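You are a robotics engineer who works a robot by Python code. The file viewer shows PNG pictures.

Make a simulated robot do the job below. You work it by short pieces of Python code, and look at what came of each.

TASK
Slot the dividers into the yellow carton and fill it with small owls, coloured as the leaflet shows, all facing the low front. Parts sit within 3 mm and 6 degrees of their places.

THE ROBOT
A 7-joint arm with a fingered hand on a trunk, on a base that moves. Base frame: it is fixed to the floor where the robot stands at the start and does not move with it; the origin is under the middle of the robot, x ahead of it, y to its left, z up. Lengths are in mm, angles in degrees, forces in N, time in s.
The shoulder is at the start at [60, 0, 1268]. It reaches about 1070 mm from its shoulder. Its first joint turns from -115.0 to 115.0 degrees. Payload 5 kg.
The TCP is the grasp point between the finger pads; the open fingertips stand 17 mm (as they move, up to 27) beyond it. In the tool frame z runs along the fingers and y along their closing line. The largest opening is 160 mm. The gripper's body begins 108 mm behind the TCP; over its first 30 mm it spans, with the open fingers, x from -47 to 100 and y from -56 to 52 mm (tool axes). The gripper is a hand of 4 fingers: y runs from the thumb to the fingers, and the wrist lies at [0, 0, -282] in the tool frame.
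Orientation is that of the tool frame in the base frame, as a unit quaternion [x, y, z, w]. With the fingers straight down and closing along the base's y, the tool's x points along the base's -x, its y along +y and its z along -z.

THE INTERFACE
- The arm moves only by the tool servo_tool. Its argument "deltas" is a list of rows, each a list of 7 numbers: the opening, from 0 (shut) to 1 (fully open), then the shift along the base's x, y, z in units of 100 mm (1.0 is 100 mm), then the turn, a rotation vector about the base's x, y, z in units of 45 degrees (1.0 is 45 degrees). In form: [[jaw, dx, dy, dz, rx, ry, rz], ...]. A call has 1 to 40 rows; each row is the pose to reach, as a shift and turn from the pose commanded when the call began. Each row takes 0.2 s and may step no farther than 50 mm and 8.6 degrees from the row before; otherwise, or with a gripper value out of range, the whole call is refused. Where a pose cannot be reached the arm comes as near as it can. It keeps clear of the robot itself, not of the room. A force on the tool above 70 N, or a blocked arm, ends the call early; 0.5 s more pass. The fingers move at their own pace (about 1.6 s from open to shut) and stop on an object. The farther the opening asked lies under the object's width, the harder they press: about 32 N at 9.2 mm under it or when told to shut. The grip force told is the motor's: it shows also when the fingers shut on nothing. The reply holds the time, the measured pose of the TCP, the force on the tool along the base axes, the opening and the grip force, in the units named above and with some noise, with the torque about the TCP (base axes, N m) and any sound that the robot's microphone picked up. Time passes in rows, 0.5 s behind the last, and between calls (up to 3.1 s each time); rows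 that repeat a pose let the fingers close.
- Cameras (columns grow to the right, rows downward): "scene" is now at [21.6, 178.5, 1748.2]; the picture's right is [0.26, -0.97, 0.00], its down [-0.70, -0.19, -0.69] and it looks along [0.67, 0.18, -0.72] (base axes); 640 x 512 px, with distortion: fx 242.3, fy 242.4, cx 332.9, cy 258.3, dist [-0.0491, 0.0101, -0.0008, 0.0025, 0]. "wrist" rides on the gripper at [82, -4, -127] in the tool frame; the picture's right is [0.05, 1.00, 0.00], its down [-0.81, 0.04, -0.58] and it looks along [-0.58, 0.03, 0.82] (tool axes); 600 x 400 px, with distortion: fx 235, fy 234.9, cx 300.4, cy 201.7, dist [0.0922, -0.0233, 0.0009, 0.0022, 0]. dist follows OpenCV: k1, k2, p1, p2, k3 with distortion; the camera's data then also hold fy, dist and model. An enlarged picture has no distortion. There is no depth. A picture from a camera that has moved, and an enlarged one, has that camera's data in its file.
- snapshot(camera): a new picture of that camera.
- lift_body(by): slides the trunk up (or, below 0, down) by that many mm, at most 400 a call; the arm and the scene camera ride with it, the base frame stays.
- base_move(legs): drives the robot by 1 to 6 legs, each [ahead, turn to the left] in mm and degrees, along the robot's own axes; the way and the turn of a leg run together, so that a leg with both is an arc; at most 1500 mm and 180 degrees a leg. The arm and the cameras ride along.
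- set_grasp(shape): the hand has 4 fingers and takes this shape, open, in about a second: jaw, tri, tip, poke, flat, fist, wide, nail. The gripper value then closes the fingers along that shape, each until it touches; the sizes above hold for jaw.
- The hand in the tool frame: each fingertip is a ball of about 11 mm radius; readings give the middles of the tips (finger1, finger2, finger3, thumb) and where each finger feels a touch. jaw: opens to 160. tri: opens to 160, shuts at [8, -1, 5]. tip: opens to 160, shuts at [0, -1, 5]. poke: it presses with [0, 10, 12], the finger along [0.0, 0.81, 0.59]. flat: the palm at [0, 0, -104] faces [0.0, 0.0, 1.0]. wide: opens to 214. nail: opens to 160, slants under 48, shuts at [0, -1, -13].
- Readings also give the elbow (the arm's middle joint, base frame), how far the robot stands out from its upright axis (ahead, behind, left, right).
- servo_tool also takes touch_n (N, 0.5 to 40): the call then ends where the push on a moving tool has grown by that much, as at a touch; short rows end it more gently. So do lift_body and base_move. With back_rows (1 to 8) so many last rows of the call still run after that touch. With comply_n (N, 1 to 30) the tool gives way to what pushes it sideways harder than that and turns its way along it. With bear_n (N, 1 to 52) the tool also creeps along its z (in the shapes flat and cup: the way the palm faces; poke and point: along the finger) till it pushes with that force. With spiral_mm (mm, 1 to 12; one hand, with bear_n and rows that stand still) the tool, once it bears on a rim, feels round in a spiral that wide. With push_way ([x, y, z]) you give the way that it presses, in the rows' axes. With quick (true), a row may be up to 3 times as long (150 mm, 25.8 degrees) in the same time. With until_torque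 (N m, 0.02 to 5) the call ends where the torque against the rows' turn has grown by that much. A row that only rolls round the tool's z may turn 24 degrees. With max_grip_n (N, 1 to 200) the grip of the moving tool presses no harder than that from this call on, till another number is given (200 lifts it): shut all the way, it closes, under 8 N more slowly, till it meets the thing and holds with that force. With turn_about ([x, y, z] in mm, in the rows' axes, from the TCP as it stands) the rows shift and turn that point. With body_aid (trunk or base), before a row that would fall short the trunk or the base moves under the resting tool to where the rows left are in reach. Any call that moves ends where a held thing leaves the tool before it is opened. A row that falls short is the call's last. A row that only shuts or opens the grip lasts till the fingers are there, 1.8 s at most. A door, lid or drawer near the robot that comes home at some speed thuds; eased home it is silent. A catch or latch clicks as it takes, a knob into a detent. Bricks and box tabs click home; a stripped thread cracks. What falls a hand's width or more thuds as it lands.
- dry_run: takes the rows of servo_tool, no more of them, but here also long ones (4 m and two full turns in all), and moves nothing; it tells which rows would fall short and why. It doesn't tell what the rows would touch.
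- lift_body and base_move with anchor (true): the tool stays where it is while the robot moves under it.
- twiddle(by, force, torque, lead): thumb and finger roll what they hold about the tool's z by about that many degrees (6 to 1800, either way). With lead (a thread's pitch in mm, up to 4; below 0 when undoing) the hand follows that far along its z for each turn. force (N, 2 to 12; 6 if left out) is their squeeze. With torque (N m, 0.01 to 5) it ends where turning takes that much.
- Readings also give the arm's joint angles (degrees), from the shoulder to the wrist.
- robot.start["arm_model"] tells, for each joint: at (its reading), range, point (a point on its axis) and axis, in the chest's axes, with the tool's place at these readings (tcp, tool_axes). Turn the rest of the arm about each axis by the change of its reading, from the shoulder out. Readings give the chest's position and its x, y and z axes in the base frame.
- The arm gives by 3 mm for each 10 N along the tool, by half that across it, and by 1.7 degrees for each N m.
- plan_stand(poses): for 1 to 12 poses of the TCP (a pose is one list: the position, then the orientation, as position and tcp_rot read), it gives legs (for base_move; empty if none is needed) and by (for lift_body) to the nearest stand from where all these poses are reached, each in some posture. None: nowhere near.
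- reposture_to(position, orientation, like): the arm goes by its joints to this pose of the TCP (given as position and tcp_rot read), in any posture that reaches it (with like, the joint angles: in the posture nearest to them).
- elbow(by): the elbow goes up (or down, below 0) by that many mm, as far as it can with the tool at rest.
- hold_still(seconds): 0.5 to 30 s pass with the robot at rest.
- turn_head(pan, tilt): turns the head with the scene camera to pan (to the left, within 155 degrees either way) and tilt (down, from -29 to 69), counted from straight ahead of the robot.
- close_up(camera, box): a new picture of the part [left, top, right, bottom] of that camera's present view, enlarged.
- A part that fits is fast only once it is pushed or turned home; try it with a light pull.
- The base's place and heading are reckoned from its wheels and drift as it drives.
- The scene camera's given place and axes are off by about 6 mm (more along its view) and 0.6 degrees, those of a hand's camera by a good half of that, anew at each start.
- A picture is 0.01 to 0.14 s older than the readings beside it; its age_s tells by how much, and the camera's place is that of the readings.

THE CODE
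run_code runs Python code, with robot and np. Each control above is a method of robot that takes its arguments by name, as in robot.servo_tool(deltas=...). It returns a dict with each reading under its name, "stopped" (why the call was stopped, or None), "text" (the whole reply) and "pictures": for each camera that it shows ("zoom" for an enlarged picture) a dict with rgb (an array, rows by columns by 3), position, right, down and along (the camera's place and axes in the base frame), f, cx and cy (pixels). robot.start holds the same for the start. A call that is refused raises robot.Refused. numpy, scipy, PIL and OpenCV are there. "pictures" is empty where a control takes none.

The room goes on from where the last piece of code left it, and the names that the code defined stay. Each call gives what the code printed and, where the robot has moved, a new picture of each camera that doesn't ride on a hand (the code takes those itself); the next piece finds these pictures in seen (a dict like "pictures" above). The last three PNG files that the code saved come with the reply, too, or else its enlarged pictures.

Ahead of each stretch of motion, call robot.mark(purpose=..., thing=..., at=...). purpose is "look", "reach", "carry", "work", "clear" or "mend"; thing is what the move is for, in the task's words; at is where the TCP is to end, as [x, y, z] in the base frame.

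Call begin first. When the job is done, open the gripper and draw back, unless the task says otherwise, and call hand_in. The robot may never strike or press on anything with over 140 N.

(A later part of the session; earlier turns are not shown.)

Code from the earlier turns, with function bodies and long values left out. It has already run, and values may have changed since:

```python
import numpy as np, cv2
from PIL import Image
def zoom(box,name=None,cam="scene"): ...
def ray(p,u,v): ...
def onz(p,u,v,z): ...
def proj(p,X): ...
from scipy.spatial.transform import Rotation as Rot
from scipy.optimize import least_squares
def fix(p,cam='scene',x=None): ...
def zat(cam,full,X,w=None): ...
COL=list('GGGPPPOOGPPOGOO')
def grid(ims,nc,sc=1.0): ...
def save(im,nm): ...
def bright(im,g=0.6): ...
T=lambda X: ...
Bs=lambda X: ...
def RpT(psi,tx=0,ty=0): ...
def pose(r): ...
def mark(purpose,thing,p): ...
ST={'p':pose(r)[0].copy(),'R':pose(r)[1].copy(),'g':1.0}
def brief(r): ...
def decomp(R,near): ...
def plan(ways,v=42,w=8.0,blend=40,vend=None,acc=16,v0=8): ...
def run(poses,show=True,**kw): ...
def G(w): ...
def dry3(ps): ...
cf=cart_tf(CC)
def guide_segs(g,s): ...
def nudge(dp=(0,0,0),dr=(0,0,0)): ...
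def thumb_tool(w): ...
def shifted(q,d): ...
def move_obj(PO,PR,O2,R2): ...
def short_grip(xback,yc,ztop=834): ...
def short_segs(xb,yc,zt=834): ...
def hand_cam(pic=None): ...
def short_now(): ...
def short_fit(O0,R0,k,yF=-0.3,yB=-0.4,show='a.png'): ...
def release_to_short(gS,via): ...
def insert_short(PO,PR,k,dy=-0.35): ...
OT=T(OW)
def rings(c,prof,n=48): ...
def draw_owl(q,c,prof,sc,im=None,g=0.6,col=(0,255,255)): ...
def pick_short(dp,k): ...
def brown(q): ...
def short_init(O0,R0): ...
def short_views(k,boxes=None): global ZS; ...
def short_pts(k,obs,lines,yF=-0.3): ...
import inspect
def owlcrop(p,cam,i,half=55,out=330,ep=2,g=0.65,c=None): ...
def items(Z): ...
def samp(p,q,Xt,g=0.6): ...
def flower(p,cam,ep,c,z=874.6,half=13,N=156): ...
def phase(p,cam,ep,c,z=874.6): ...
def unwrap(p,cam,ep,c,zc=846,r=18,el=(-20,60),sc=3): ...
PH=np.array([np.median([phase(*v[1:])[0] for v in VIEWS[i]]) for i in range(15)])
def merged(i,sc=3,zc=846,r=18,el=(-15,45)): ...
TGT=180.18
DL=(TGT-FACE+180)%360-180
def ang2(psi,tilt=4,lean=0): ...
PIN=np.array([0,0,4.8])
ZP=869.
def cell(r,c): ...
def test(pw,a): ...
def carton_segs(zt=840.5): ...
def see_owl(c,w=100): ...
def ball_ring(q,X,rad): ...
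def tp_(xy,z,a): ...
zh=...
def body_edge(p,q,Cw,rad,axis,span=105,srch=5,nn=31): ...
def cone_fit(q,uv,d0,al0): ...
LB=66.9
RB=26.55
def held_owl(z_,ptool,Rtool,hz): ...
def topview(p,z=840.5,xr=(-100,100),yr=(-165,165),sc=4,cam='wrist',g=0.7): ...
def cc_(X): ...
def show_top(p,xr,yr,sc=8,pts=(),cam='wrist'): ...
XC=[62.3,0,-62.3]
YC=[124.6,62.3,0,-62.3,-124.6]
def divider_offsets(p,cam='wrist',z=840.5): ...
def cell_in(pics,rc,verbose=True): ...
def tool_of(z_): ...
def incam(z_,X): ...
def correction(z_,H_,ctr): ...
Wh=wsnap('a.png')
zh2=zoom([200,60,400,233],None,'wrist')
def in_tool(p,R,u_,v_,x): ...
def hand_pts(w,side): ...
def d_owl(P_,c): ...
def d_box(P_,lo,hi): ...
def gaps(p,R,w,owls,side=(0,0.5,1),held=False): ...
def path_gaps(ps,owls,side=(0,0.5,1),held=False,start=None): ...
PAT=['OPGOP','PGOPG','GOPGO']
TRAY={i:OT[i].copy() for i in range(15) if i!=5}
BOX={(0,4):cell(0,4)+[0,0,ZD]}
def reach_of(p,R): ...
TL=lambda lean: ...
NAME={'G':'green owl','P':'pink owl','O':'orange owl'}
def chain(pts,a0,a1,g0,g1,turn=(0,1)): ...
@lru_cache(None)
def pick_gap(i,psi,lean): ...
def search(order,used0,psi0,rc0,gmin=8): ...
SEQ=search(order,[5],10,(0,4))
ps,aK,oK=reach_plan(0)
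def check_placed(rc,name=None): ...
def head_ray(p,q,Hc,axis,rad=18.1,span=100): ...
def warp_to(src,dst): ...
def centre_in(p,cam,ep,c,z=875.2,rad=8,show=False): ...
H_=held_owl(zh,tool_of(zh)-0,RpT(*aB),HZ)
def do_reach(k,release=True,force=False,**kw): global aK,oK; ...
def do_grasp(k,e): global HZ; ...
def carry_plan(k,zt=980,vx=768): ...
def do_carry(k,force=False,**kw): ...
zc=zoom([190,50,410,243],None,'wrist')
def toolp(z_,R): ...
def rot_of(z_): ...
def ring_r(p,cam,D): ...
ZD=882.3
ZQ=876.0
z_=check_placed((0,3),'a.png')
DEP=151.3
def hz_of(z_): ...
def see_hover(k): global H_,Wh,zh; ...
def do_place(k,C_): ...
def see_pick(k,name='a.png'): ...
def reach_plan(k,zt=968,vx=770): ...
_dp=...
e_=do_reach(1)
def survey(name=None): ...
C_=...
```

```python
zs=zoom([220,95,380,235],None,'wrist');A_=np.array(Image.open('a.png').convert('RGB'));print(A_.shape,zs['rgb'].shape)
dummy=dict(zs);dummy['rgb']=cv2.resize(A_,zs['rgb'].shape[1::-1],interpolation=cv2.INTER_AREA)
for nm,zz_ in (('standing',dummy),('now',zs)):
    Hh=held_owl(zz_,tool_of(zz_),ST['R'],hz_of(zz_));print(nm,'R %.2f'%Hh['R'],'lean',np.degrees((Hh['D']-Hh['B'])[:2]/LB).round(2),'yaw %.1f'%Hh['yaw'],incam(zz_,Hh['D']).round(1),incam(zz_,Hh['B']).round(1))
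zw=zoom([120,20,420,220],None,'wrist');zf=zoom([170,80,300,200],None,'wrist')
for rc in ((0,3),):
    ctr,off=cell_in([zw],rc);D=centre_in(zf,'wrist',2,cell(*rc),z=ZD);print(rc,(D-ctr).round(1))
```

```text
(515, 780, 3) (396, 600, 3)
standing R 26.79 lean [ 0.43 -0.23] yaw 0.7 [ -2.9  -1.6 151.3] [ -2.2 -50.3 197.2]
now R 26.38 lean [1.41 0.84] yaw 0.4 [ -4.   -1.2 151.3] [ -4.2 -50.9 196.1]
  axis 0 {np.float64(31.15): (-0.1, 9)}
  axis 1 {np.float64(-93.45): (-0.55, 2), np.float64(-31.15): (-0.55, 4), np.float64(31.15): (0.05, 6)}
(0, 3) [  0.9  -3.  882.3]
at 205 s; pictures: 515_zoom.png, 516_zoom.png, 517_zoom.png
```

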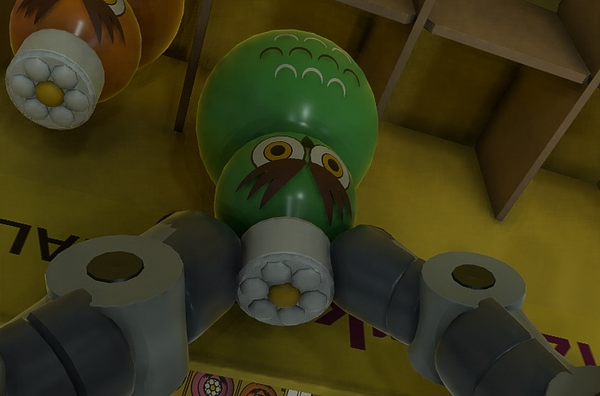

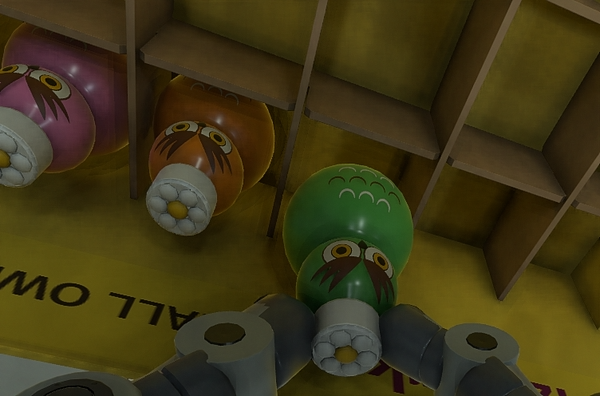

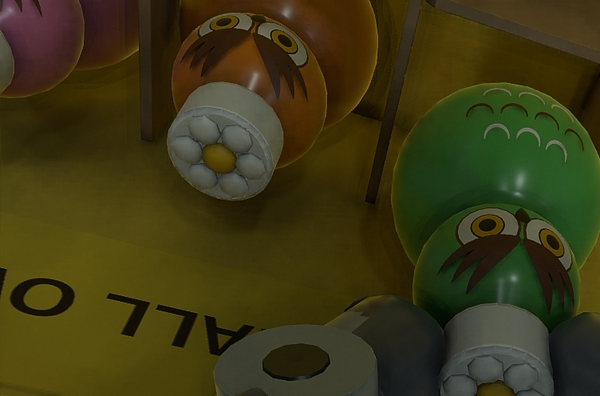

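```python
def body_in_cell(z_,D,draw_=None):
    """body centre from the parts of its outline that the dividers leave in view"""
    q=fix(z_,'wrist');o=T(q['position']);B=D-[0,0,LB]
    for it in range(2):
        uv=body_edge(z_,q,B,RB,(D-B)/LB,span=125,srch=4 if it==0 else 2,nn=81);keep=[]
        for u_ in uv:
            X=cc_(T(onz(q,*u_,840.5)));c=cc_(B);r0=int(np.argmin(abs(np.array(XC)-c[0])));c0=int(np.argmin(abs(np.array(YC)-c[1])))
            if B[2]>850 or (abs(X[0]-XC[r0])<27.5 and abs(X[1]-YC[c0])<28.3): keep.append(u_)
        uv=np.array(keep);Ds=np.array([T(ray(q,*x)[1]) for x in uv])
        def f(x):
            b=D+[x[0],x[1],-LB];v=b-o;L_=np.linalg.norm(v);return np.r_[L_*(np.arccos(Ds@v/L_)-np.arcsin((RB+x[2])/L_)),x[2]*1.0]
        s_=least_squares(f,[*(B-D)[:2],0],loss='cauchy',f_scale=0.2);B=D+[s_.x[0],s_.x[1],-LB]
    if draw_ is not None:
        for u_ in uv: cv2.circle(draw_,(int(u_[0]*1.5+.75),int(u_[1]*1.5+.75)),1,(0,255,255),-1)
    return B,len(uv),np.median(abs(s_.fun)),s_.x[2]
ims=[]
for nm,zz_,rc in (('pink held',zh2,(0,4)),('orange first',zc,(0,3)),('orange again',z_,(0,3)),('orange free',zw,(0,3))):
    D=centre_in(zz_,'wrist',2,cell(*rc)+[2,0,0],z=ZD);im=cv2.resize(bright(zz_['rgb'],0.6),None,fx=1.5,fy=1.5,interpolation=cv2.INTER_CUBIC)
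    B,n_,res,dr=body_in_cell(zz_,D,im);ctr,off=cell_in([zz_],rc,False);print(nm,'D',(D-ctr)[:2].round(1),'B',(B-ctr)[:2].round(1),n_,round(res,2),round(dr,2));ims.append(im[:450,100:700])
save(grid(ims,2),'a.png')
```

```text
pink held D [-0.7  0.3] B [-0.8  0. ] 44 0.14 -0.06
orange first D [2.1 0.9] B [ 2.  -0.5] 52 0.11 -0.16
orange again D [ 0. -1.] B [ 0.2 -3.7] 29 0.14 -0.01
orange free D [ 0.8 -3.2] B [ 0.4 -2.6] 48 0.14 0.13
at 205 s; pictures: a.png
```

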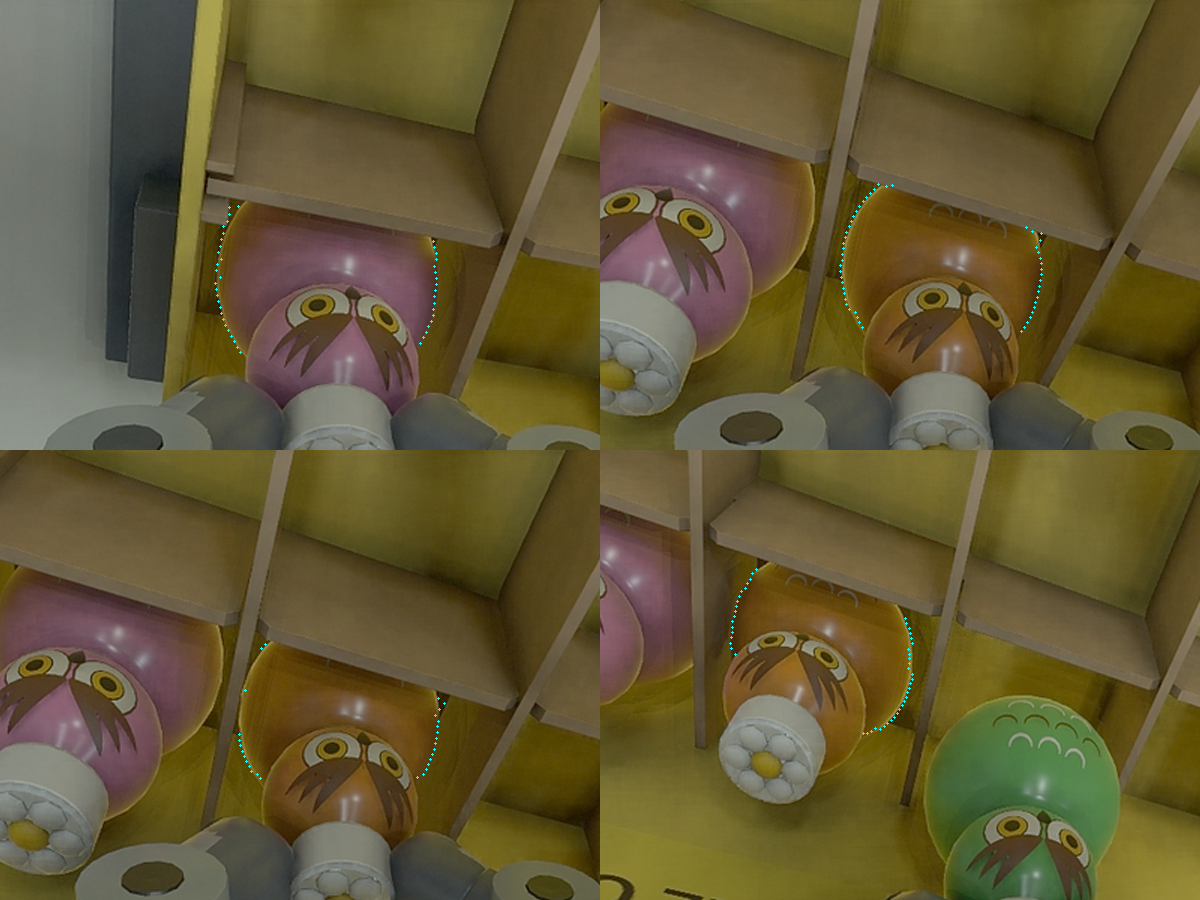

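```python
def foot(z_,D):
    B,n_,res,dr=body_in_cell(z_,D);return B+(B-D)*23/LB,B,n_,res
def check_placed(rc,name=None,held=True):
    z_=zoom([190,50,410,243],None,'wrist');zw=zoom([130,10,470,237],None,'wrist')
    ctr,off=cell_in([z_,zw],rc,False);D=centre_in(z_,'wrist',2,cell(*rc)+[off[0],off[1],0],z=ZD);Ft,B,n_,res=foot(z_,D)
    print('cell',rc,'dot',(D-ctr)[:2].round(1),'foot',(Ft-ctr)[:2].round(1),n_,round(res,2),'frame',np.round(off,1),'yaw %.1f'%((phase(z_,'wrist',2,D,z=ZD-.6)[0]+30-TGT+30)%60-30))
    if name: save(cv2.resize(bright(z_['rgb'],0.6),None,fx=1.3,fy=1.3,interpolation=cv2.INTER_CUBIC),name)
    return z_
def low_offset(rc):
    z_=zoom([190,50,410,243],None,'wrist');zw=zoom([130,10,470,237],None,'wrist');pz=tool_of(z_)+ST['R']@PIN
    D=centre_in(z_,'wrist',2,pz,z=pz[2]+hz_of(z_));ctr,off=cell_in([z_,zw],rc,False);Ft,B,n_,res=foot(z_,D)
    print('low: dot',(D-ctr)[:2].round(1),'foot',(Ft-ctr)[:2].round(1),n_,round(res,2),'dot z %.1f'%D[2],'frame',np.round(off,1))
    good=n_>=25 and res<0.3 and np.linalg.norm((Ft-D)[:2])<4.5
    return (ctr-(0.75*Ft+0.25*D if good else D))[:2]
def touch_down(rc,xy,ac):
    g_=ST['g'];z0=(ST['p']+ST['R']@PIN)[2]
    ps=[(tp_(xy,z,ac),RpT(*ac),g_,ac) for z in np.arange(z0-2,ZQ-7,-2.)]
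    r=run(ps,touch_n=1.6)
    ST['p'][:2]=ps[-1][0][:2];ST['R']=RpT(*ac);ST['a']=np.array(ac)
    z=(pose(r)[0]+pose(r)[1]@PIN)[2];print('pinch z %.1f'%z)
    ok=bool(r['stopped']) and 'changed by' in r['stopped'] and abs(z-ZQ)<3.2
    if ok: BOX[rc]=cell(*rc)+[0,0,ZD]
    else: print('CHECK PLACE')
    check_placed(rc,'c.png');return ok
def do_place(k,C_):
    rc,i=SEQ[k][:2];pc,ac=C_;pin=pc+RpT(*ac)@PIN;g_=ST['g']
    if np.linalg.norm(pc-ST['p'])>7: print('big correction');return None
    ps=plan([(tp_(pin,ZQ+47,ac),ac,g_,8),(tp_(pin,ZQ+7,ac),ac,g_,12)],v=12,blend=6,vend=5)
    gp=path_gaps(ps[-2:],BOX,start=ps[-3]);print(gp)
    if gp and gp[0][0]<3: print('NOT RUN');return None
    mark("carry",NAME[COL[i]],tp_(pin,ZQ,ac));r=run(ps,show=False)
    F=T(r['wrist_force'])
    if r['stopped'] or np.linalg.norm(F)>2.5: brief(r);print('CHECK');return None
    e=low_offset(rc)
    if np.linalg.norm(e)>4: print('CHECK');return None
    e=e*0.85 if np.linalg.norm(e)>0.8 else e*0
    return touch_down(rc,pin[:2]+e,ac)
do_place(1,C_)
```

```text
[(13.0, 'header', [786.0, 84.0, 904.0]), (14.7, (0, 3), [786.0, 84.0, 888.0]), (63.3, (0, 4), [786.0, 84.0, 888.0])]
low: dot [-0.2 -0.1] foot [ 1.  -0.7] 48 0.12 dot z 886.2 frame [ 1.6 -0.4]
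t 207.6 p [784.43  84.64 880.2 ] psi 14.2 z [ 0.21  0.07 -0.97] F [0.5  0.05 1.1 ] w 17.9 gf 10.4 stop: stopped in row 5: the force on the tool changed by as much as was asked; the commanded pose now lies on the row's line, as far along as the tool got
  q [5.6, 61.2, 45.2, 106.0, -94.3, 44.3, -24.6] tips [[29.9, 97.0, 4.4], [0.6, 17.7, 6.3], [-29.7, 95.3, 4.5], [0.0, -22.2, 3.8]] {'touch': [None, [-0.2, 9.5, 6.0], None, [-0.4, -12.1, 4.3]]}
pinch z 875.5
cell (0, 2) dot [-1.4  0.6] foot [-0.7 -0.3] 40 0.12 frame [1.2 0.5] yaw -0.1
at 208 s; pictures: scene, c.png
```

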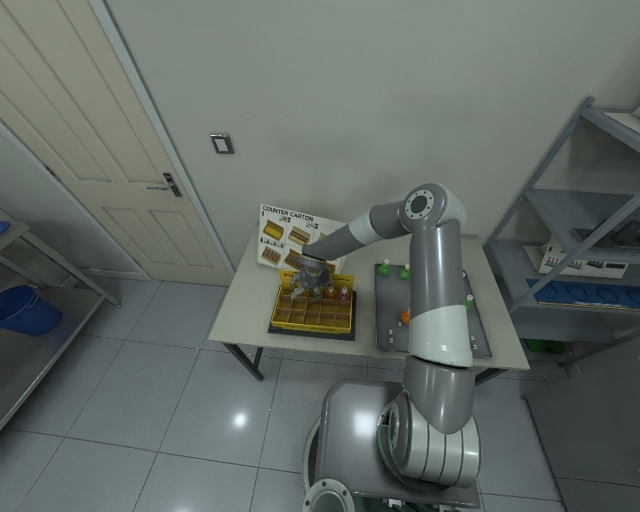

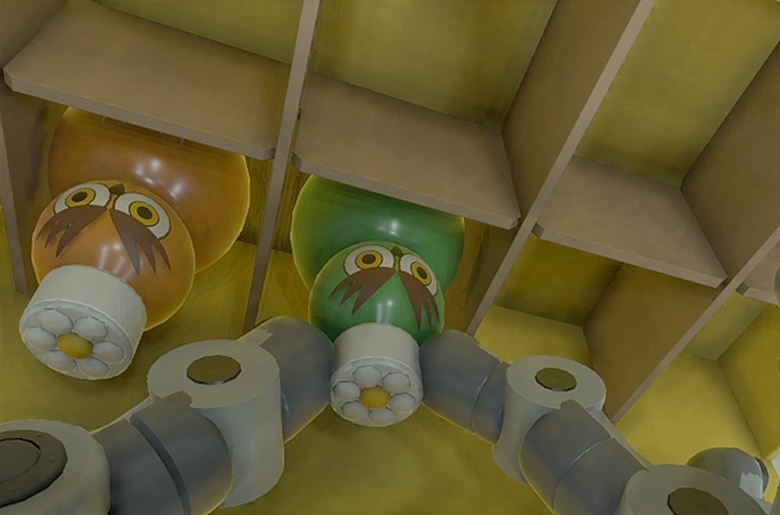

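```python
zf=zoom([120,90,300,250],None,'wrist');zw=zoom([130,10,470,237],None,'wrist')
ctr,off=cell_in([zw],(0,3));D=centre_in(zf,'wrist',2,cell(0,3)+[2,-2,0],z=ZD);print('orange',(D-ctr).round(1))
DO=cell(0,3)+[0.5,-3.0,ZD];nb_={(0,4):cell(0,4)+[-0.3,0.6,ZD],(0,2):cell(0,2)+[-0.7,-0.3,ZD]}
for psi in (15,18,21):
    for tilt,lean in ((0.5,11),(-2,11),(-2,14),(-4,14)):
        a=ang2(psi,tilt,lean);g_=gaps(tp_(DO,ZQ+1,a),RpT(*a),30,nb_);print(psi,tilt,lean,{k:round(float(v),1) for k,v in g_.items()})
```

```text
axis 0 {np.float64(-31.15): (0.7, 3), np.float64(31.15): (1.7, 4)}
  axis 1 {np.float64(-93.45): (-0.9, 3), np.float64(-31.15): (-0.0, 5), np.float64(31.15): (0.95, 4)}
orange [  2.   -3.4 882.3]
15 0.5 11 {'header': 9.0, (0, 4): 3.3, (0, 2): 8.1}
15 -2 11 {'header': 9.1, (0, 4): 4.2, (0, 2): 6.6}
15 -2 14 {'header': 9.2, (0, 4): 3.9, (0, 2): 7.0}
15 -4 14 {'header': 9.3, (0, 4): 4.7, (0, 2): 5.8}
18 0.5 11 {'header': 5.8, (0, 4): 4.0, (0, 2): 9.6}
18 -2 11 {'header': 6.8, (0, 4): 5.0, (0, 2): 8.1}
18 -2 14 {'header': 7.8, (0, 4): 4.6, (0, 2): 8.6}
18 -4 14 {'header': 7.9, (0, 4): 5.3, (0, 2): 7.5}
21 0.5 11 {'header': 2.6, (0, 4): 4.9, (0, 2): 10.1}
21 -2 11 {'header': 3.7, (0, 4): 5.9, (0, 2): 9.4}
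21 -2 14 {'header': 6.4, (0, 4): 5.4, (0, 2): 9.7}
21 -4 14 {'header': 6.5, (0, 4): 6.1, (0, 2): 9.0}
at 208 s; pictures: 525_zoom.png, 526_zoom.png
```

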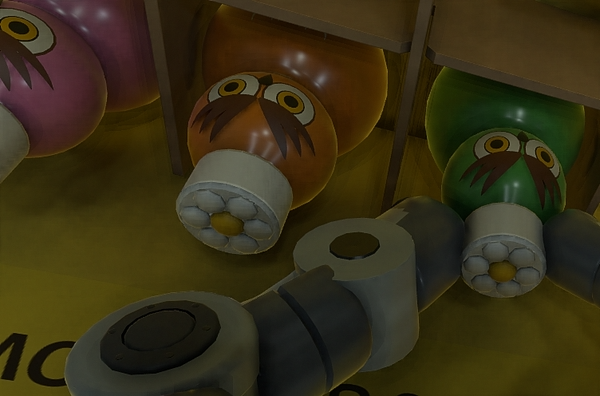

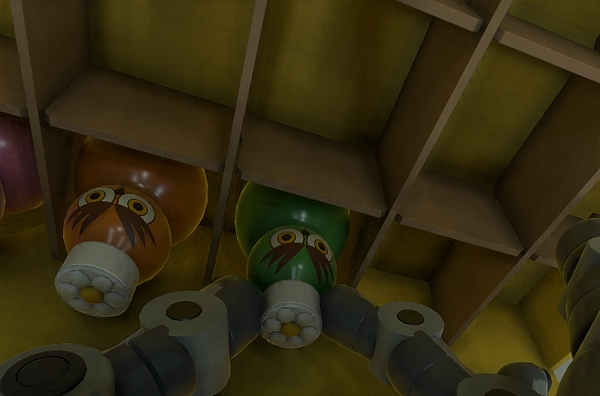

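```python
aM=ang2(18,-2,13);p0=ST['p']+ST['R']@PIN;tgt=np.array([788.0,19.2,ZQ+0.5]);print(p0,cell(0,2),cell(0,3))
mark("clear","green owl",ST['p']+[0,0,28]);run([(ST['p'],ST['R'],G(30),ST['a'])],show=False)
w=[(ST['p']+[0,0,22],ST['a'],G(30),12),(tp_(p0[:2]+[0,-12],p0[2]+34,ST['a']),ST['a'],G(30)),(tp_(tgt[:2]+[0,10],ZQ+34,aM),aM,G(30)),(tp_(tgt,ZQ+22,aM),aM,G(30),12),(tp_(tgt,tgt[2],aM),aM,G(30),8)]
ps=plan(w,v=24,blend=10,vend=4)
print(path_gaps(ps,{**nb_,(0,3):DO}))
if dry3(ps):
    mark("mend","orange owl",tp_(tgt,tgt[2],aM));r=run(ps)
    z_=check_placed((0,3),'a.png');D=centre_in(z_,'wrist',2,DO+[1.5,0,0],z=ZD);print(incam(z_,D).round(1))
```

```text
[786.11  85.2  875.52] [787.94  84.2    0.  ] [788.13  21.9    0.  ]
[(2.0, (0, 2), [785.0, 85.0, 886.0]), (2.3, (0, 3), [787.0, 19.0, 888.0]), (4.6, (0, 4), [787.0, 19.0, 881.0]), (8.4, 'header', [787.0, 19.0, 881.0])]
9 every row is in reach
t 211.1 p [786.35  17.1  882.3 ] psi 17.8 z [ 0.23  0.04 -0.97] F [ 0.86  0.07 -0.2 ] w 30.0 gf 0.0 stop: None
  q [11.2, 57.8, 43.3, 111.6, -97.0, 41.8, -27.8] tips [[29.8, 125.5, -15.4], [0.3, 25.9, 6.5], [-29.9, 125.5, -14.6], [-0.3, -28.0, 4.4]] {}
cell (0, 3) dot [ 0.6 -3. ] foot [ 0.2 -3.5] 23 0.11 frame [ 0.6 -0.9] yaw -0.2
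[ -4.2  -0.9 149.7]
at 211 s; pictures: scene, a.png
```

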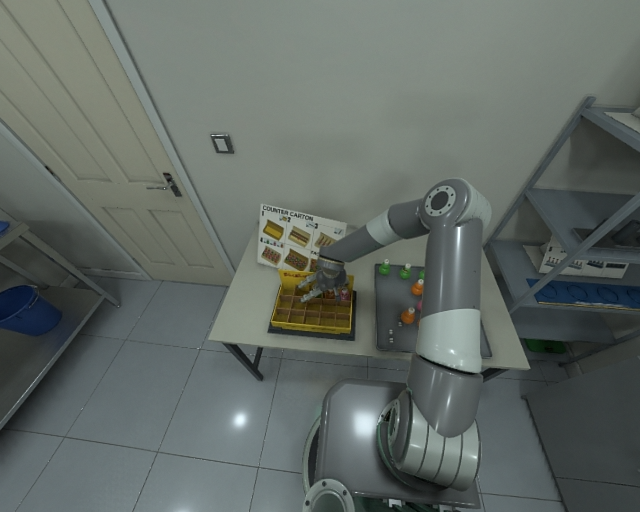

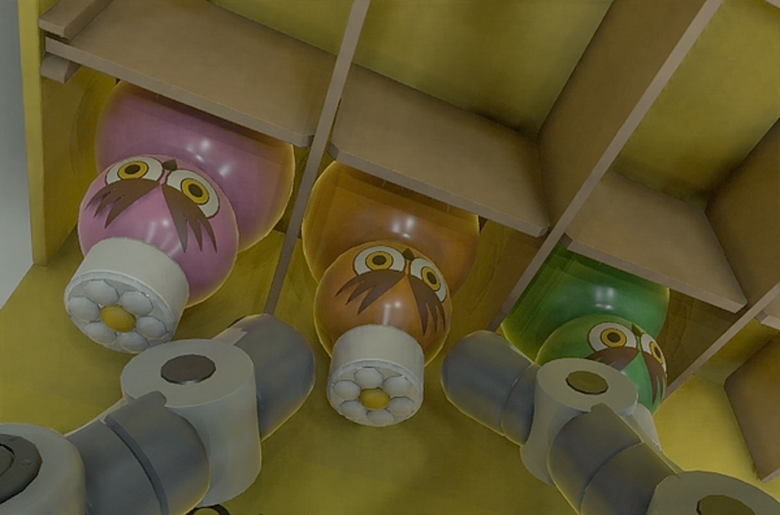

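```python
r=run([(ST['p'],ST['R'],G(15),ST['a'])],max_grip_n=12)
if 16.5<r['grip_width']<23:
    p0_=ST['p'].copy();g_=ST['g']
    r=run([(p0_+[0,0.3,3],ST['R'],g_,aM),(p0_+[-0.3,2,5.5],ST['R'],g_,aM),(p0_+[-0.4,3,6],ST['R'],g_,aM)],show=False)
    DEP=150.5;e=low_offset((0,3));DEP=151.3;print(e)
    if np.linalg.norm(e)<3:
        e=e*0.85 if np.linalg.norm(e)>0.8 else e*0
        touch_down((0,3),(ST['p']+ST['R']@PIN)[:2]+e,aM)
```

```text
t 212.4 p [786.28  17.37 882.7 ] psi 17.8 z [ 0.23  0.04 -0.97] F [0.69 0.17 0.5 ] w 18.8 gf 12.4 stop: None
  q [11.2, 57.8, 43.3, 111.6, -97.1, 41.8, -27.7] tips [[29.8, 109.1, -3.9], [-0.3, 18.3, 5.7], [-29.7, 109.7, -3.9], [-0.2, -21.5, 3.8]] {'mean force': [0.1, -0.06, 0.01], 'touch': [None, [-0.2, 11.5, 6.2], None, [-0.7, -11.8, 4.3]]}
low: dot [0.  0.6] foot [-0.4 -1.9] 48 0.11 dot z 889.0 frame [1.3 0.5]
[0.28 1.27]
t 214.8 p [786.2   23.03 882.4 ] psi 17.8 z [ 0.23  0.04 -0.97] F [-0.05 -0.09  0.  ] w 19.7 gf 11.6 stop: stopped in row 5: the force on the tool changed by as much as was asked; the commanded pose now lies on the row's line, as far along as the tool got
  q [10.5, 57.9, 43.2, 111.2, -96.9, 41.9, -27.5] tips [[30.2, 95.2, 3.1], [-0.3, 18.3, 5.7], [-30.2, 97.1, 4.7], [0.8, -21.7, 2.4]] {'touch': [None, [0.4, 10.8, 6.1], None, [-1.2, -11.8, 2.6]]}
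pinch z 877.7
cell (0, 3) dot [0.8 2.3] foot [ 0.3 -0.3] 42 0.1 frame [ 1.5 -0.4] yaw 1.1
at 215 s; pictures: scene, c.png
```

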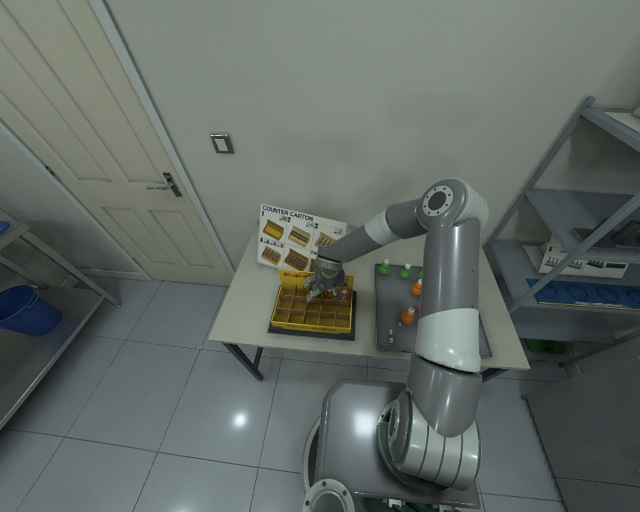

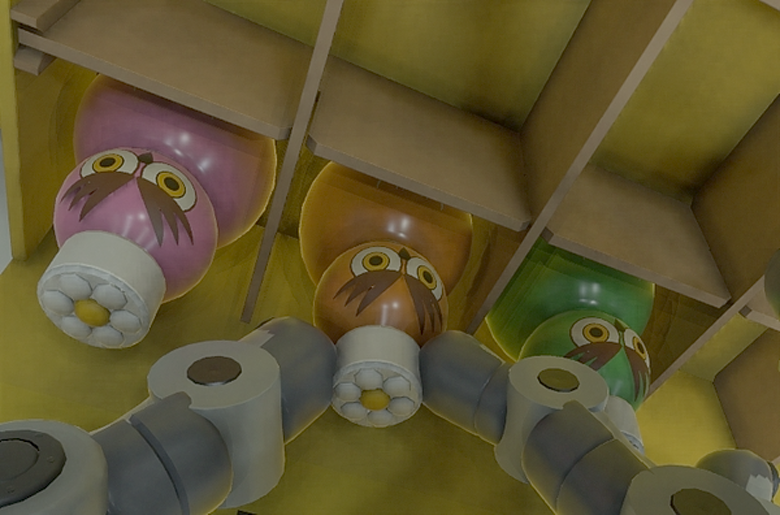

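```python
WR=30.5
def reach_plan(k,zt=968,vx=770,d0=(0,0)):
    rc,i,pp,psi,lean=SEQ[k][:5];a=ang2(psi-(DL[i]+360*round((psi-pp-DL[i])/360)),TL(lean),lean)
    p0=ST['p']+ST['R']@PIN;o=np.array([*OT[i][:2],ZP])
    pts=[(p0+[d0[0],d0[1],36],14)]
    d=o-p0;xc=p0[0]+d[0]*(-100-p0[1])/d[1]
    via=np.array([min(vx,xc),-100,zt])
    e=(via-p0)[:2];e/=np.linalg.norm(e)
    pts+=[(np.array([*(p0[:2]+18*e+([-8,0] if p0[0]>760 else 0)),zt-4]),),(via,)]
    e=(o-via)[:2];L_=np.linalg.norm(e);e/=L_
    pts+=[(np.array([*(o[:2]-22*e),float(np.interp(L_,[150,330],[zt-6,935]))]),),(o+[0,0,30],),(o,12)]
    w=chain(pts,ST['a'],a,G(WR),G(34),turn=(1,4))
    gs=ST['g'];ST['g']=G(WR);ps=plan(w,v=42,w=7.5,blend=35);ST['g']=gs
    return ps,a,o
def do_reach(k,force=False,last=None,**kw):
    global aK,oK
    rc,i=SEQ[k][:2];ps,aK,oK=reach_plan(k,**kw)
    gp=path_gaps(ps,{**{j:v for j,v in TRAY.items() if j!=i},**BOX},side=(0.6,1));print(gp)
    pre=[(ST['p'],ST['R'],G(WR),ST['a'])]
    last=last or SEQ[k-1][0]
    if not(dry3(pre+ps) and (force or all(g_[0]>4 or g_[1]==last for g_ in gp))): print('NOT RUN');return None
    mark("clear",NAME[PAT[last[0]][last[1]]],ST['p']+[0,0,36]);run(pre,show=False)
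    mark("reach",NAME[COL[i]],ps[-1][0]);r=run(ps)
    if r['stopped']: return None
    return see_pick(k)
e_=do_reach(2,last=(0,3),d0=(-0.3,-2.5))
if e_ is not None: Za=survey('b.png')
```

```text
[(3.1, (0, 3), [787.0, 23.0, 889.0]), (8.5, 'header', [787.0, 23.0, 889.0]), (10.2, (0, 2), [787.0, 23.0, 889.0]), (12.1, (0, 4), [787.0, 23.0, 889.0])]
22 every row is in reach
t 221.0 p [ 960.89 -490.03  872.7 ] psi -78.9 z [ 0.04 -0.19 -0.98] F [ 0.4   0.46 -0.3 ] w 33.0 gf 0.0 stop: None
  q [34.5, 74.9, 32.1, 56.5, -68.1, 64.5, -24.0] tips [[30.4, 123.8, -13.7], [0.2, 27.2, 7.4], [-29.9, 124.4, -15.2], [-1.0, -28.7, 4.8]] {}
owl 3 dot-pinch (tool x,y) [-0.3  0.7] height 6.9 dot-OT [0.4 0.1] phase -1.5 cam [ -2.4  -1.3 148.5]
scene frame [ 0.4 -0.5]
  (0, 4) [-1.   0.8] yaw 0.9
  (0, 3) [0.6 0.3] yaw 1.9
  (0, 2) [-0.9  0.5] yaw 0.9
at 221 s; pictures: scene, a.png, b.png
```

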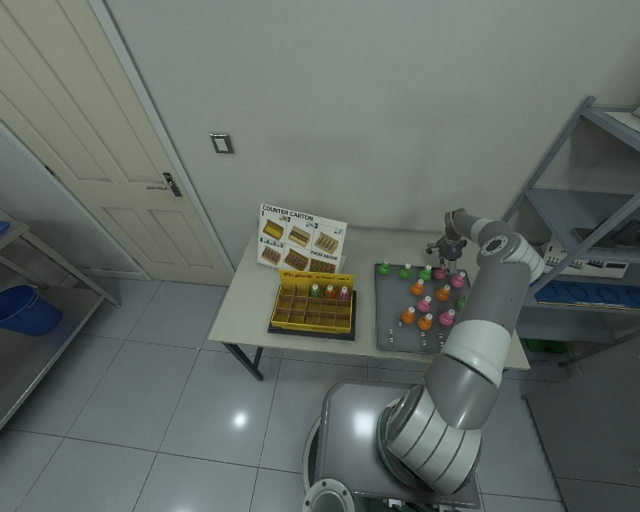

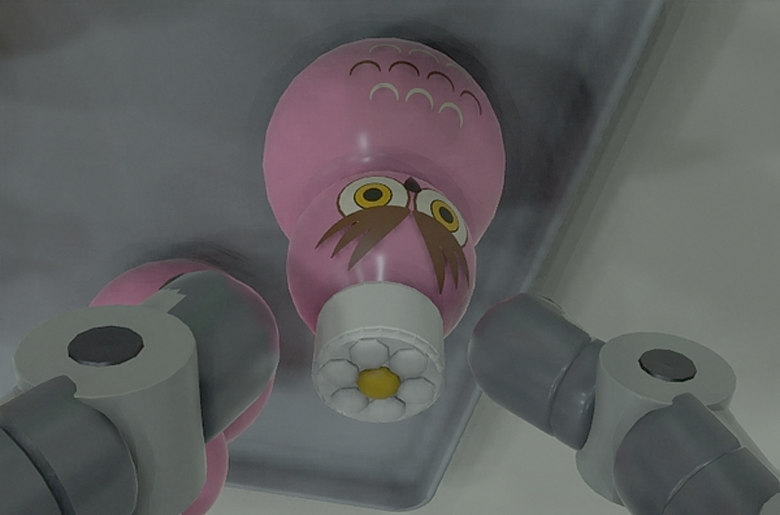

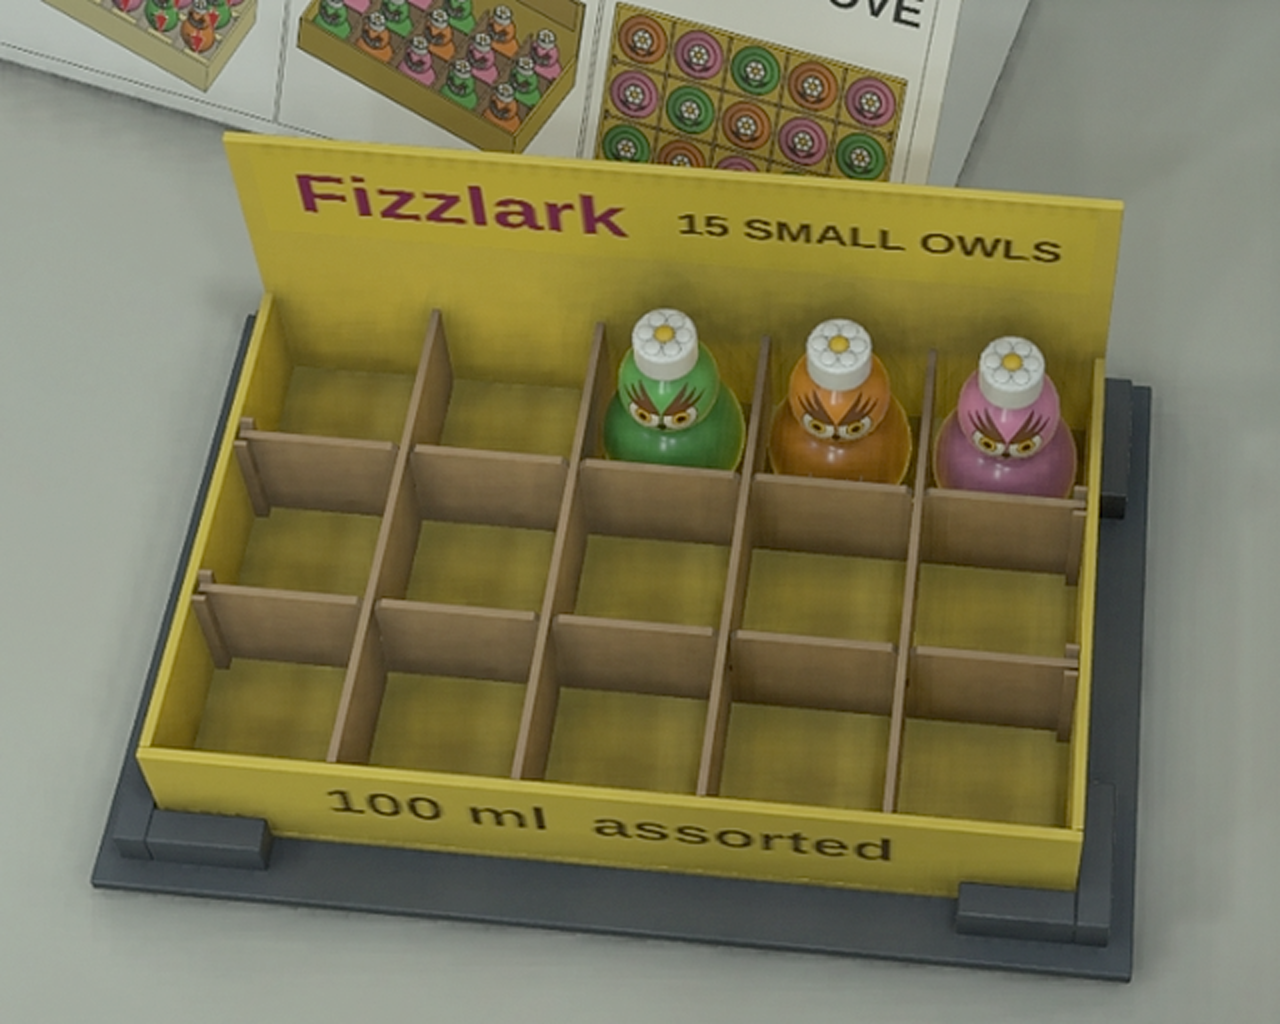

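```python
def do_grasp(k,e):
    et=ST['R'].T@np.array([e[0],e[1],0])-[-0.7,0.3,0];rows=[]
    if np.hypot(*et[:2])>1.7 or abs(e[2]-5.2)>2.6:
        d=ST['R']@et;d[2]=0.7*(e[2]-5.2) if abs(e[2]-5.2)>2.6 else 0;print('shift',d.round(1))
        rows=[(ST['p']+d,ST['R'],ST['g'],ST['a'])]
    p_=rows[0][0] if rows else ST['p']
    r=run(rows+[(p_,ST['R'],G(15),ST['a'])],max_grip_n=12)
    ok=16.5<r['grip_width']<23 and r['finger_force']>7 and not r['stopped'];print('held' if ok else 'CHECK GRASP');return ok
C_=None
if do_grasp(2,e_): C_=do_carry(2)
```

```text
t 222.3 p [ 960.94 -489.94  872.3 ] psi -78.9 z [ 0.04 -0.19 -0.98] F [-0.07 -0.89  1.2 ] w 19.0 gf 11.8 stop: None
  q [34.5, 74.8, 32.1, 56.6, -68.1, 64.4, -24.0] tips [[30.1, 113.6, -5.3], [0.3, 17.8, 6.5], [-30.3, 113.0, -6.2], [0.1, -22.2, 3.3]] {'mean force': [-0.06, 0.13, 0.16], 'touch': [None, [-0.5, 9.8, 6.0], None, [-0.8, -12.4, 4.1]]}
held
[(5.9, 'owl-header', [784.0, 146.0, 939.0]), (13.1, (0, 2), [776.0, 84.0, 987.0]), (13.7, (0, 3), [773.0, 24.0, 988.0]), (14.1, 'header', [784.0, 146.0, 939.0])]
24 every row is in reach
t 227.6 p [784.21 146.49 937.1 ] psi 14.8 z [ 0.18  0.06 -0.98] F [ 0.48  0.41 -0.3 ] w 19.1 gf 11.6 stop: None
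  q [0.3, 58.3, 49.0, 99.5, -83.1, 52.3, -35.1] tips [[30.3, 99.4, 2.6], [0.3, 17.8, 6.5], [-30.5, 94.6, 3.9], [0.1, -22.2, 3.3]] {'touch': [None, [-0.4, 9.8, 6.4], None, [0.6, -12.2, 3.7]]}
  axis 0 {np.float64(31.15): (2.1, 16)}
  axis 1 {np.float64(31.15): (-0.6, 11), np.float64(93.45): (-0.2, 11)}
R 26.58 res 0.06 n 31 yaw 0.1 lean [ 2.2 -0.1] B-cell [-3.7  0.8] frame [ 2.1 -0.4] dot cam [ -4.1  -0.4 151.3]
  turn [-0.1 -2.2 -0.1] shift [ 1.1 -0.7 -0.1]
at 228 s; pictures: scene, b.png
```

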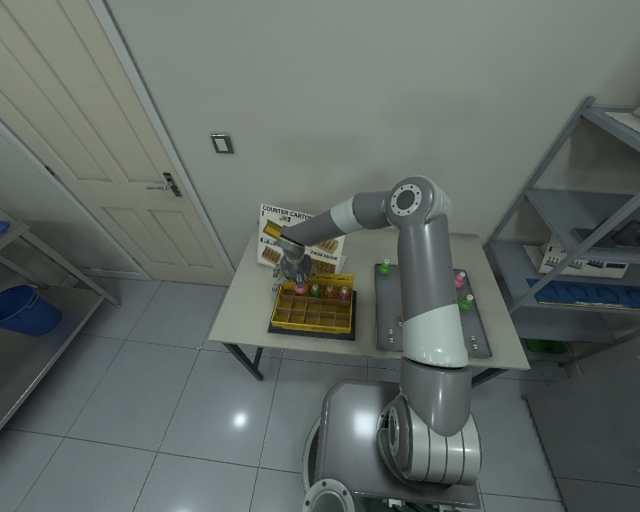

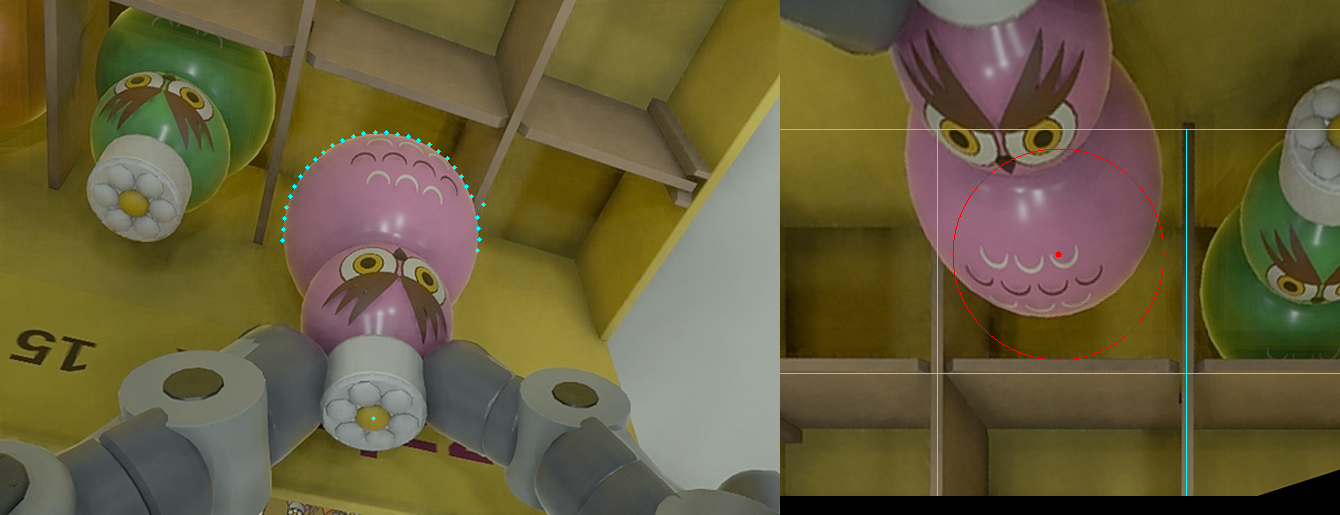

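```python
def correction(z_,H_,ctr):
    """commanded pose that stands the held owl upright, square, over ctr, at the present height"""
    xh=RpT(ST['a'][0])[:,0];u_=(H_['D']-H_['B'])/LB+np.radians(0.7)*xh;u_/=np.linalg.norm(u_)
    Rr=Rot.from_euler('z',-H_['yaw'],degrees=True)*Rot.from_rotvec(np.cross(u_,[0,0,1.]))
    t_=tool_of(z_);B2=np.array([ctr[0],ctr[1],H_['B'][2]]);t2=B2+Rr.apply(t_-H_['B'])
    print('  turn',np.degrees(Rr.as_rotvec()).round(1),'shift',(t2-t_).round(1))
    return ST['p']+t2-t_,decomp(Rr.as_matrix()@ST['R'],ST['a'][0])
C_=see_hover(2);do_place(2,C_)
```

```text
axis 0 {np.float64(31.15): (2.1, 17)}
  axis 1 {np.float64(31.15): (-0.6, 10), np.float64(93.45): (-0.2, 11)}
R 26.57 res 0.06 n 31 yaw 0.0 lean [ 2.2 -0.2] B-cell [-3.7  0.8] frame [ 2.1 -0.4] dot cam [ -4.1  -0.4 151.3]
  turn [-0.3 -1.5 -0. ] shift [ 1.9 -0.5 -0. ]
[(12.1, 'header', [786.0, 146.0, 888.0]), (13.9, (0, 2), [786.0, 146.0, 888.0]), (63.2, (0, 3), [786.0, 146.0, 888.0]), (115.7, (0, 4), [786.0, 146.0, 888.0])]
low: dot [ 0.7 -0.1] foot [ 0.8 -1.1] 45 0.07 dot z 886.4 frame [0.5 0. ]
t 230.8 p [786.23 146.55 879.  ] psi 14.9 z [ 0.2   0.06 -0.98] F [-0.41 -0.1   1.6 ] w 19.2 gf 11.5 stop: stopped in row 6: the force on the tool changed by as much as was asked; the commanded pose now lies on the row's line, as far along as the tool got
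  q [-3.0, 63.2, 44.1, 98.5, -89.8, 47.7, -27.3] tips [[30.3, 99.4, 2.6], [0.3, 17.8, 6.5], [-30.5, 94.6, 3.9], [0.3, -21.1, 2.6]] {'touch': [None, [0.4, 10.6, 6.3], None, [0.2, -10.7, 4.8]]}
pinch z 874.3
cell (0, 1) dot [-1.6 -0.4] foot [-0.7 -1.4] 38 0.09 frame [ 1.9 -0.7] yaw 1.3
at 231 s; pictures: scene, b.png, c.png
```

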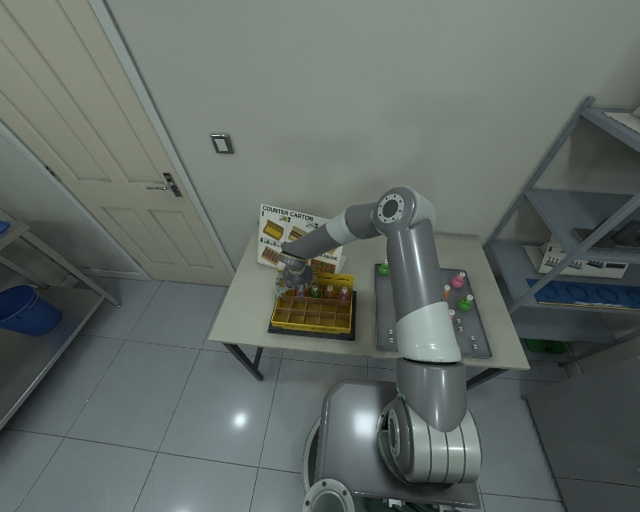

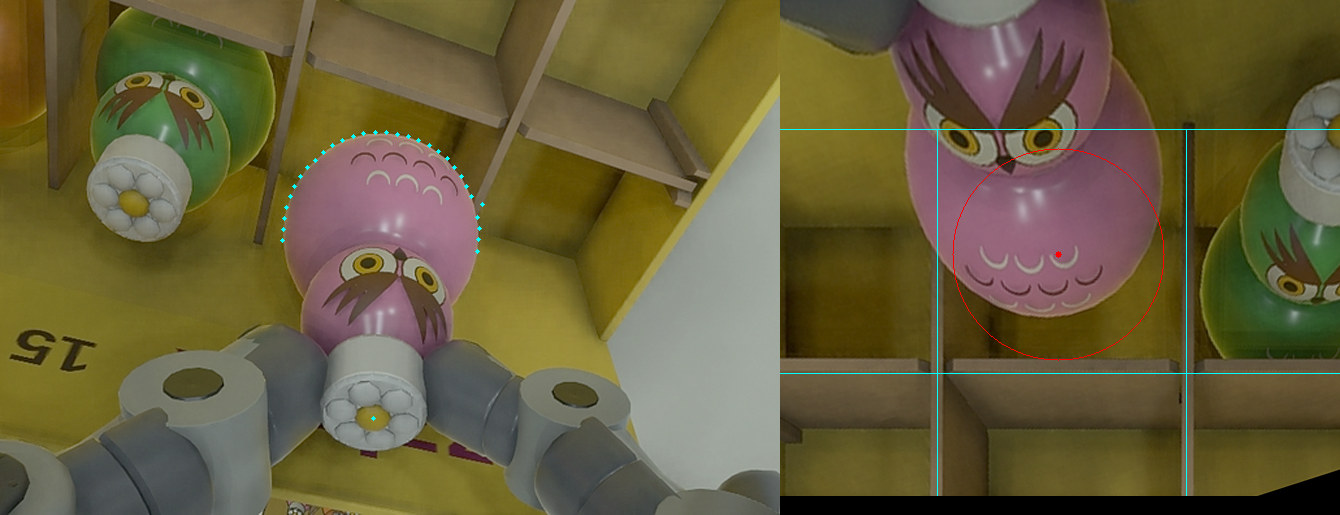

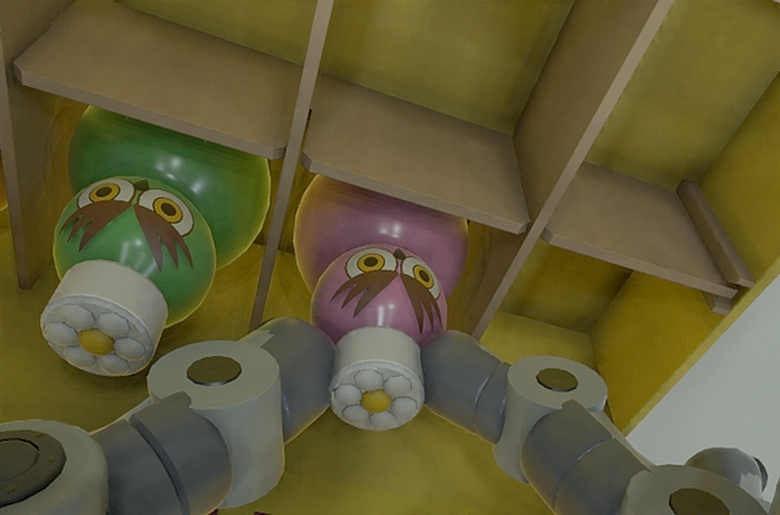

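```python
_g=inspect.getsource(gaps).replace("    if held:","    out['leaflet']=(d_box(P_,(895,-35,780),(1120,440,1070))-r_).min()\n    if held:");exec(_g)
e_=do_reach(3,d0=(0.8,-0.8))
if e_ is not None: Za=survey()
```

```text
[(2.5, (0, 1), [786.0, 146.0, 885.0]), (7.5, (0, 2), [786.0, 146.0, 885.0]), (9.2, 'leaflet', [883.0, -173.0, 961.0]), (10.5, 'header', [786.0, 146.0, 905.0])]
21 every row is in reach
t 236.6 p [ 962.86 -225.34  873.8 ] psi 15.4 z [-0.01  0.05 -1.  ] F [-0.26 -0.43 -0.4 ] w 34.1 gf 0.0 stop: None
  q [26.1, 75.5, 44.9, 64.5, -68.4, 69.2, -104.4] tips [[30.2, 124.5, -14.2], [0.0, 26.0, 5.6], [-30.2, 122.6, -11.2], [-0.3, -28.7, 3.9]] {}
owl 0 dot-pinch (tool x,y) [-0.8 -0.9] height 7.3 dot-OT [ 1.1 -0.8] phase 0.4 cam [ -3.5  -1.4 147.5]
scene frame [ 0.4 -0.5]
  (0, 4) [-0.9  0.8] yaw 0.8
  (0, 3) [0.7 0.4] yaw 1.8
  (0, 2) [-0.7  0.5] yaw 0.2
  (0, 1) [-0.2 -0.3] yaw 1.3
at 237 s; pictures: scene, a.png
```

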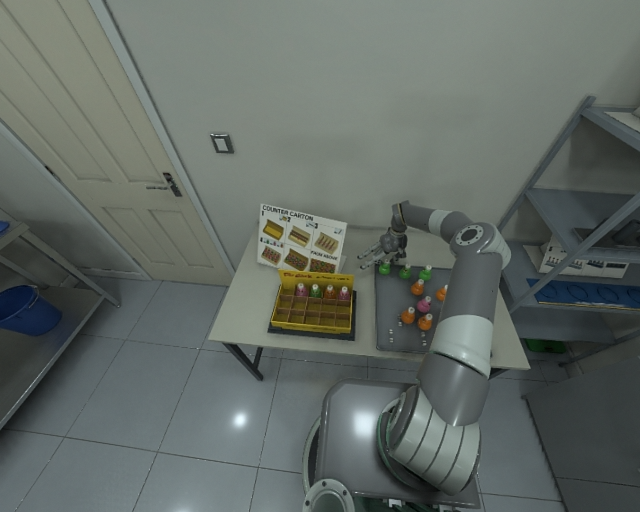

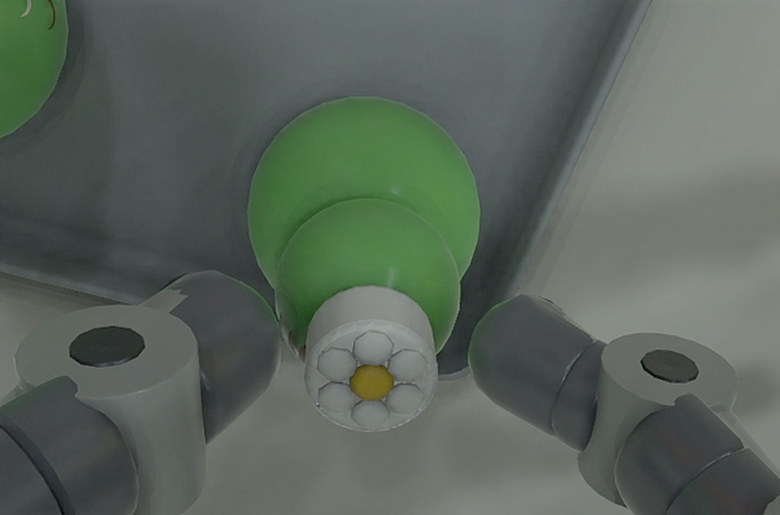

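```python
def standing_depth(i):
    z_=zoom([220,95,380,235],None,'wrist');D=centre_in(z_,'wrist',2,OT[i]);d0=incam(z_,D)[2];xh=RpT(ST['a'][0])[:,0];out=[]
    global DEP
    for DEP in (148,153):
        Hh=held_owl(z_,tool_of(z_),ST['R'],hz_of(z_));out.append(np.degrees((Hh['D']-Hh['B'])@xh/LB))
    d1=148+5*out[0]/(out[0]-out[1]);DEP=(d0+np.clip(d1,d0-3,d0+3))/2;print('depth: by height %.1f, by uprightness %.1f'%(d0,d1),np.round(out,2))
    return DEP
def do_grasp(k,e):
    global DEP
    dep=standing_depth(SEQ[k][1]);dz=(150.8-dep)*0.85 if abs(150.8-dep)>1.8 else 0
    et=ST['R'].T@np.array([e[0],e[1],0])-[-0.7,0.0,0];rows=[]
    if np.hypot(*et[:2])>1.7 or dz:
        d=ST['R']@et;d[2]=dz;print('shift',d.round(1));DEP=dep+dz/0.85
        rows=[(ST['p']+d,ST['R'],ST['g'],ST['a'])]
    p_=rows[0][0] if rows else ST['p']
    r=run(rows+[(p_,ST['R'],G(15),ST['a'])],max_grip_n=12)
    ok=16.5<r['grip_width']<23 and r['finger_force']>7 and not r['stopped'];print('held' if ok else 'CHECK GRASP');return ok
exec(inspect.getsource(correction).replace('np.radians(0.7)','np.radians(0.3)'))
C_=None
if do_grasp(3,e_): C_=do_carry(3)
```

```text
depth: by height 147.5, by uprightness 148.7 [ 0.12 -0.74]
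shift [ 0.3 -0.9  2.3]
t 238.2 p [ 964.79 -226.4   875.8 ] psi 15.4 z [-0.01  0.05 -1.  ] F [-0.48  0.76 -0.1 ] w 20.9 gf 12.3 stop: None
  q [26.1, 75.3, 45.0, 64.4, -68.3, 69.5, -104.7] tips [[29.5, 109.2, -4.1], [-0.1, 18.7, 5.2], [-29.8, 109.6, -4.0], [-0.8, -22.2, 3.2]] {'touch': [None, [-0.1, 11.2, 4.9], None, [0.5, -12.3, 4.5]]}
held
[(21.0, (0, 4), [726.0, -40.0, 939.0]), (25.4, 'header', [726.0, -40.0, 939.0]), (27.3, 'leaflet', [896.0, -186.0, 986.0]), (30.4, 'owl-header', [789.0, -124.0, 988.0])]
28 every row is in reach
t 244.3 p [725.81 -41.06 939.4 ] psi -149.7 z [ 0.02 -0.05 -1.  ] F [ 0.15 -0.33 -0.3 ] w 20.9 gf 12.3 stop: None
  q [1.3, 39.8, 26.0, 116.6, -48.4, 37.4, 103.6] tips [[29.9, 99.1, 3.7], [-0.1, 18.7, 5.2], [-29.8, 96.1, 3.8], [-0.8, -22.2, 3.2]] {'touch': [None, [0.0, 11.1, 5.6], None, [-0.2, -12.3, 3.7]]}
  axis 0 {np.float64(-31.15): (0.2, 11), np.float64(31.15): (0.6, 17)}
  axis 1 {np.float64(-93.45): (0.1, 11), np.float64(-31.15): (0.6, 11)}
R 26.41 res 0.08 n 31 yaw -0.3 lean [-1.3  0.4] B-cell [ 0.2 -0.4] frame [0.4 0.4] dot cam [ -3.7  -3.3 150.8]
  turn [0.5 1.  0.3] shift [ 1.  -0.2  0. ]
at 244 s; pictures: scene, b.png
```

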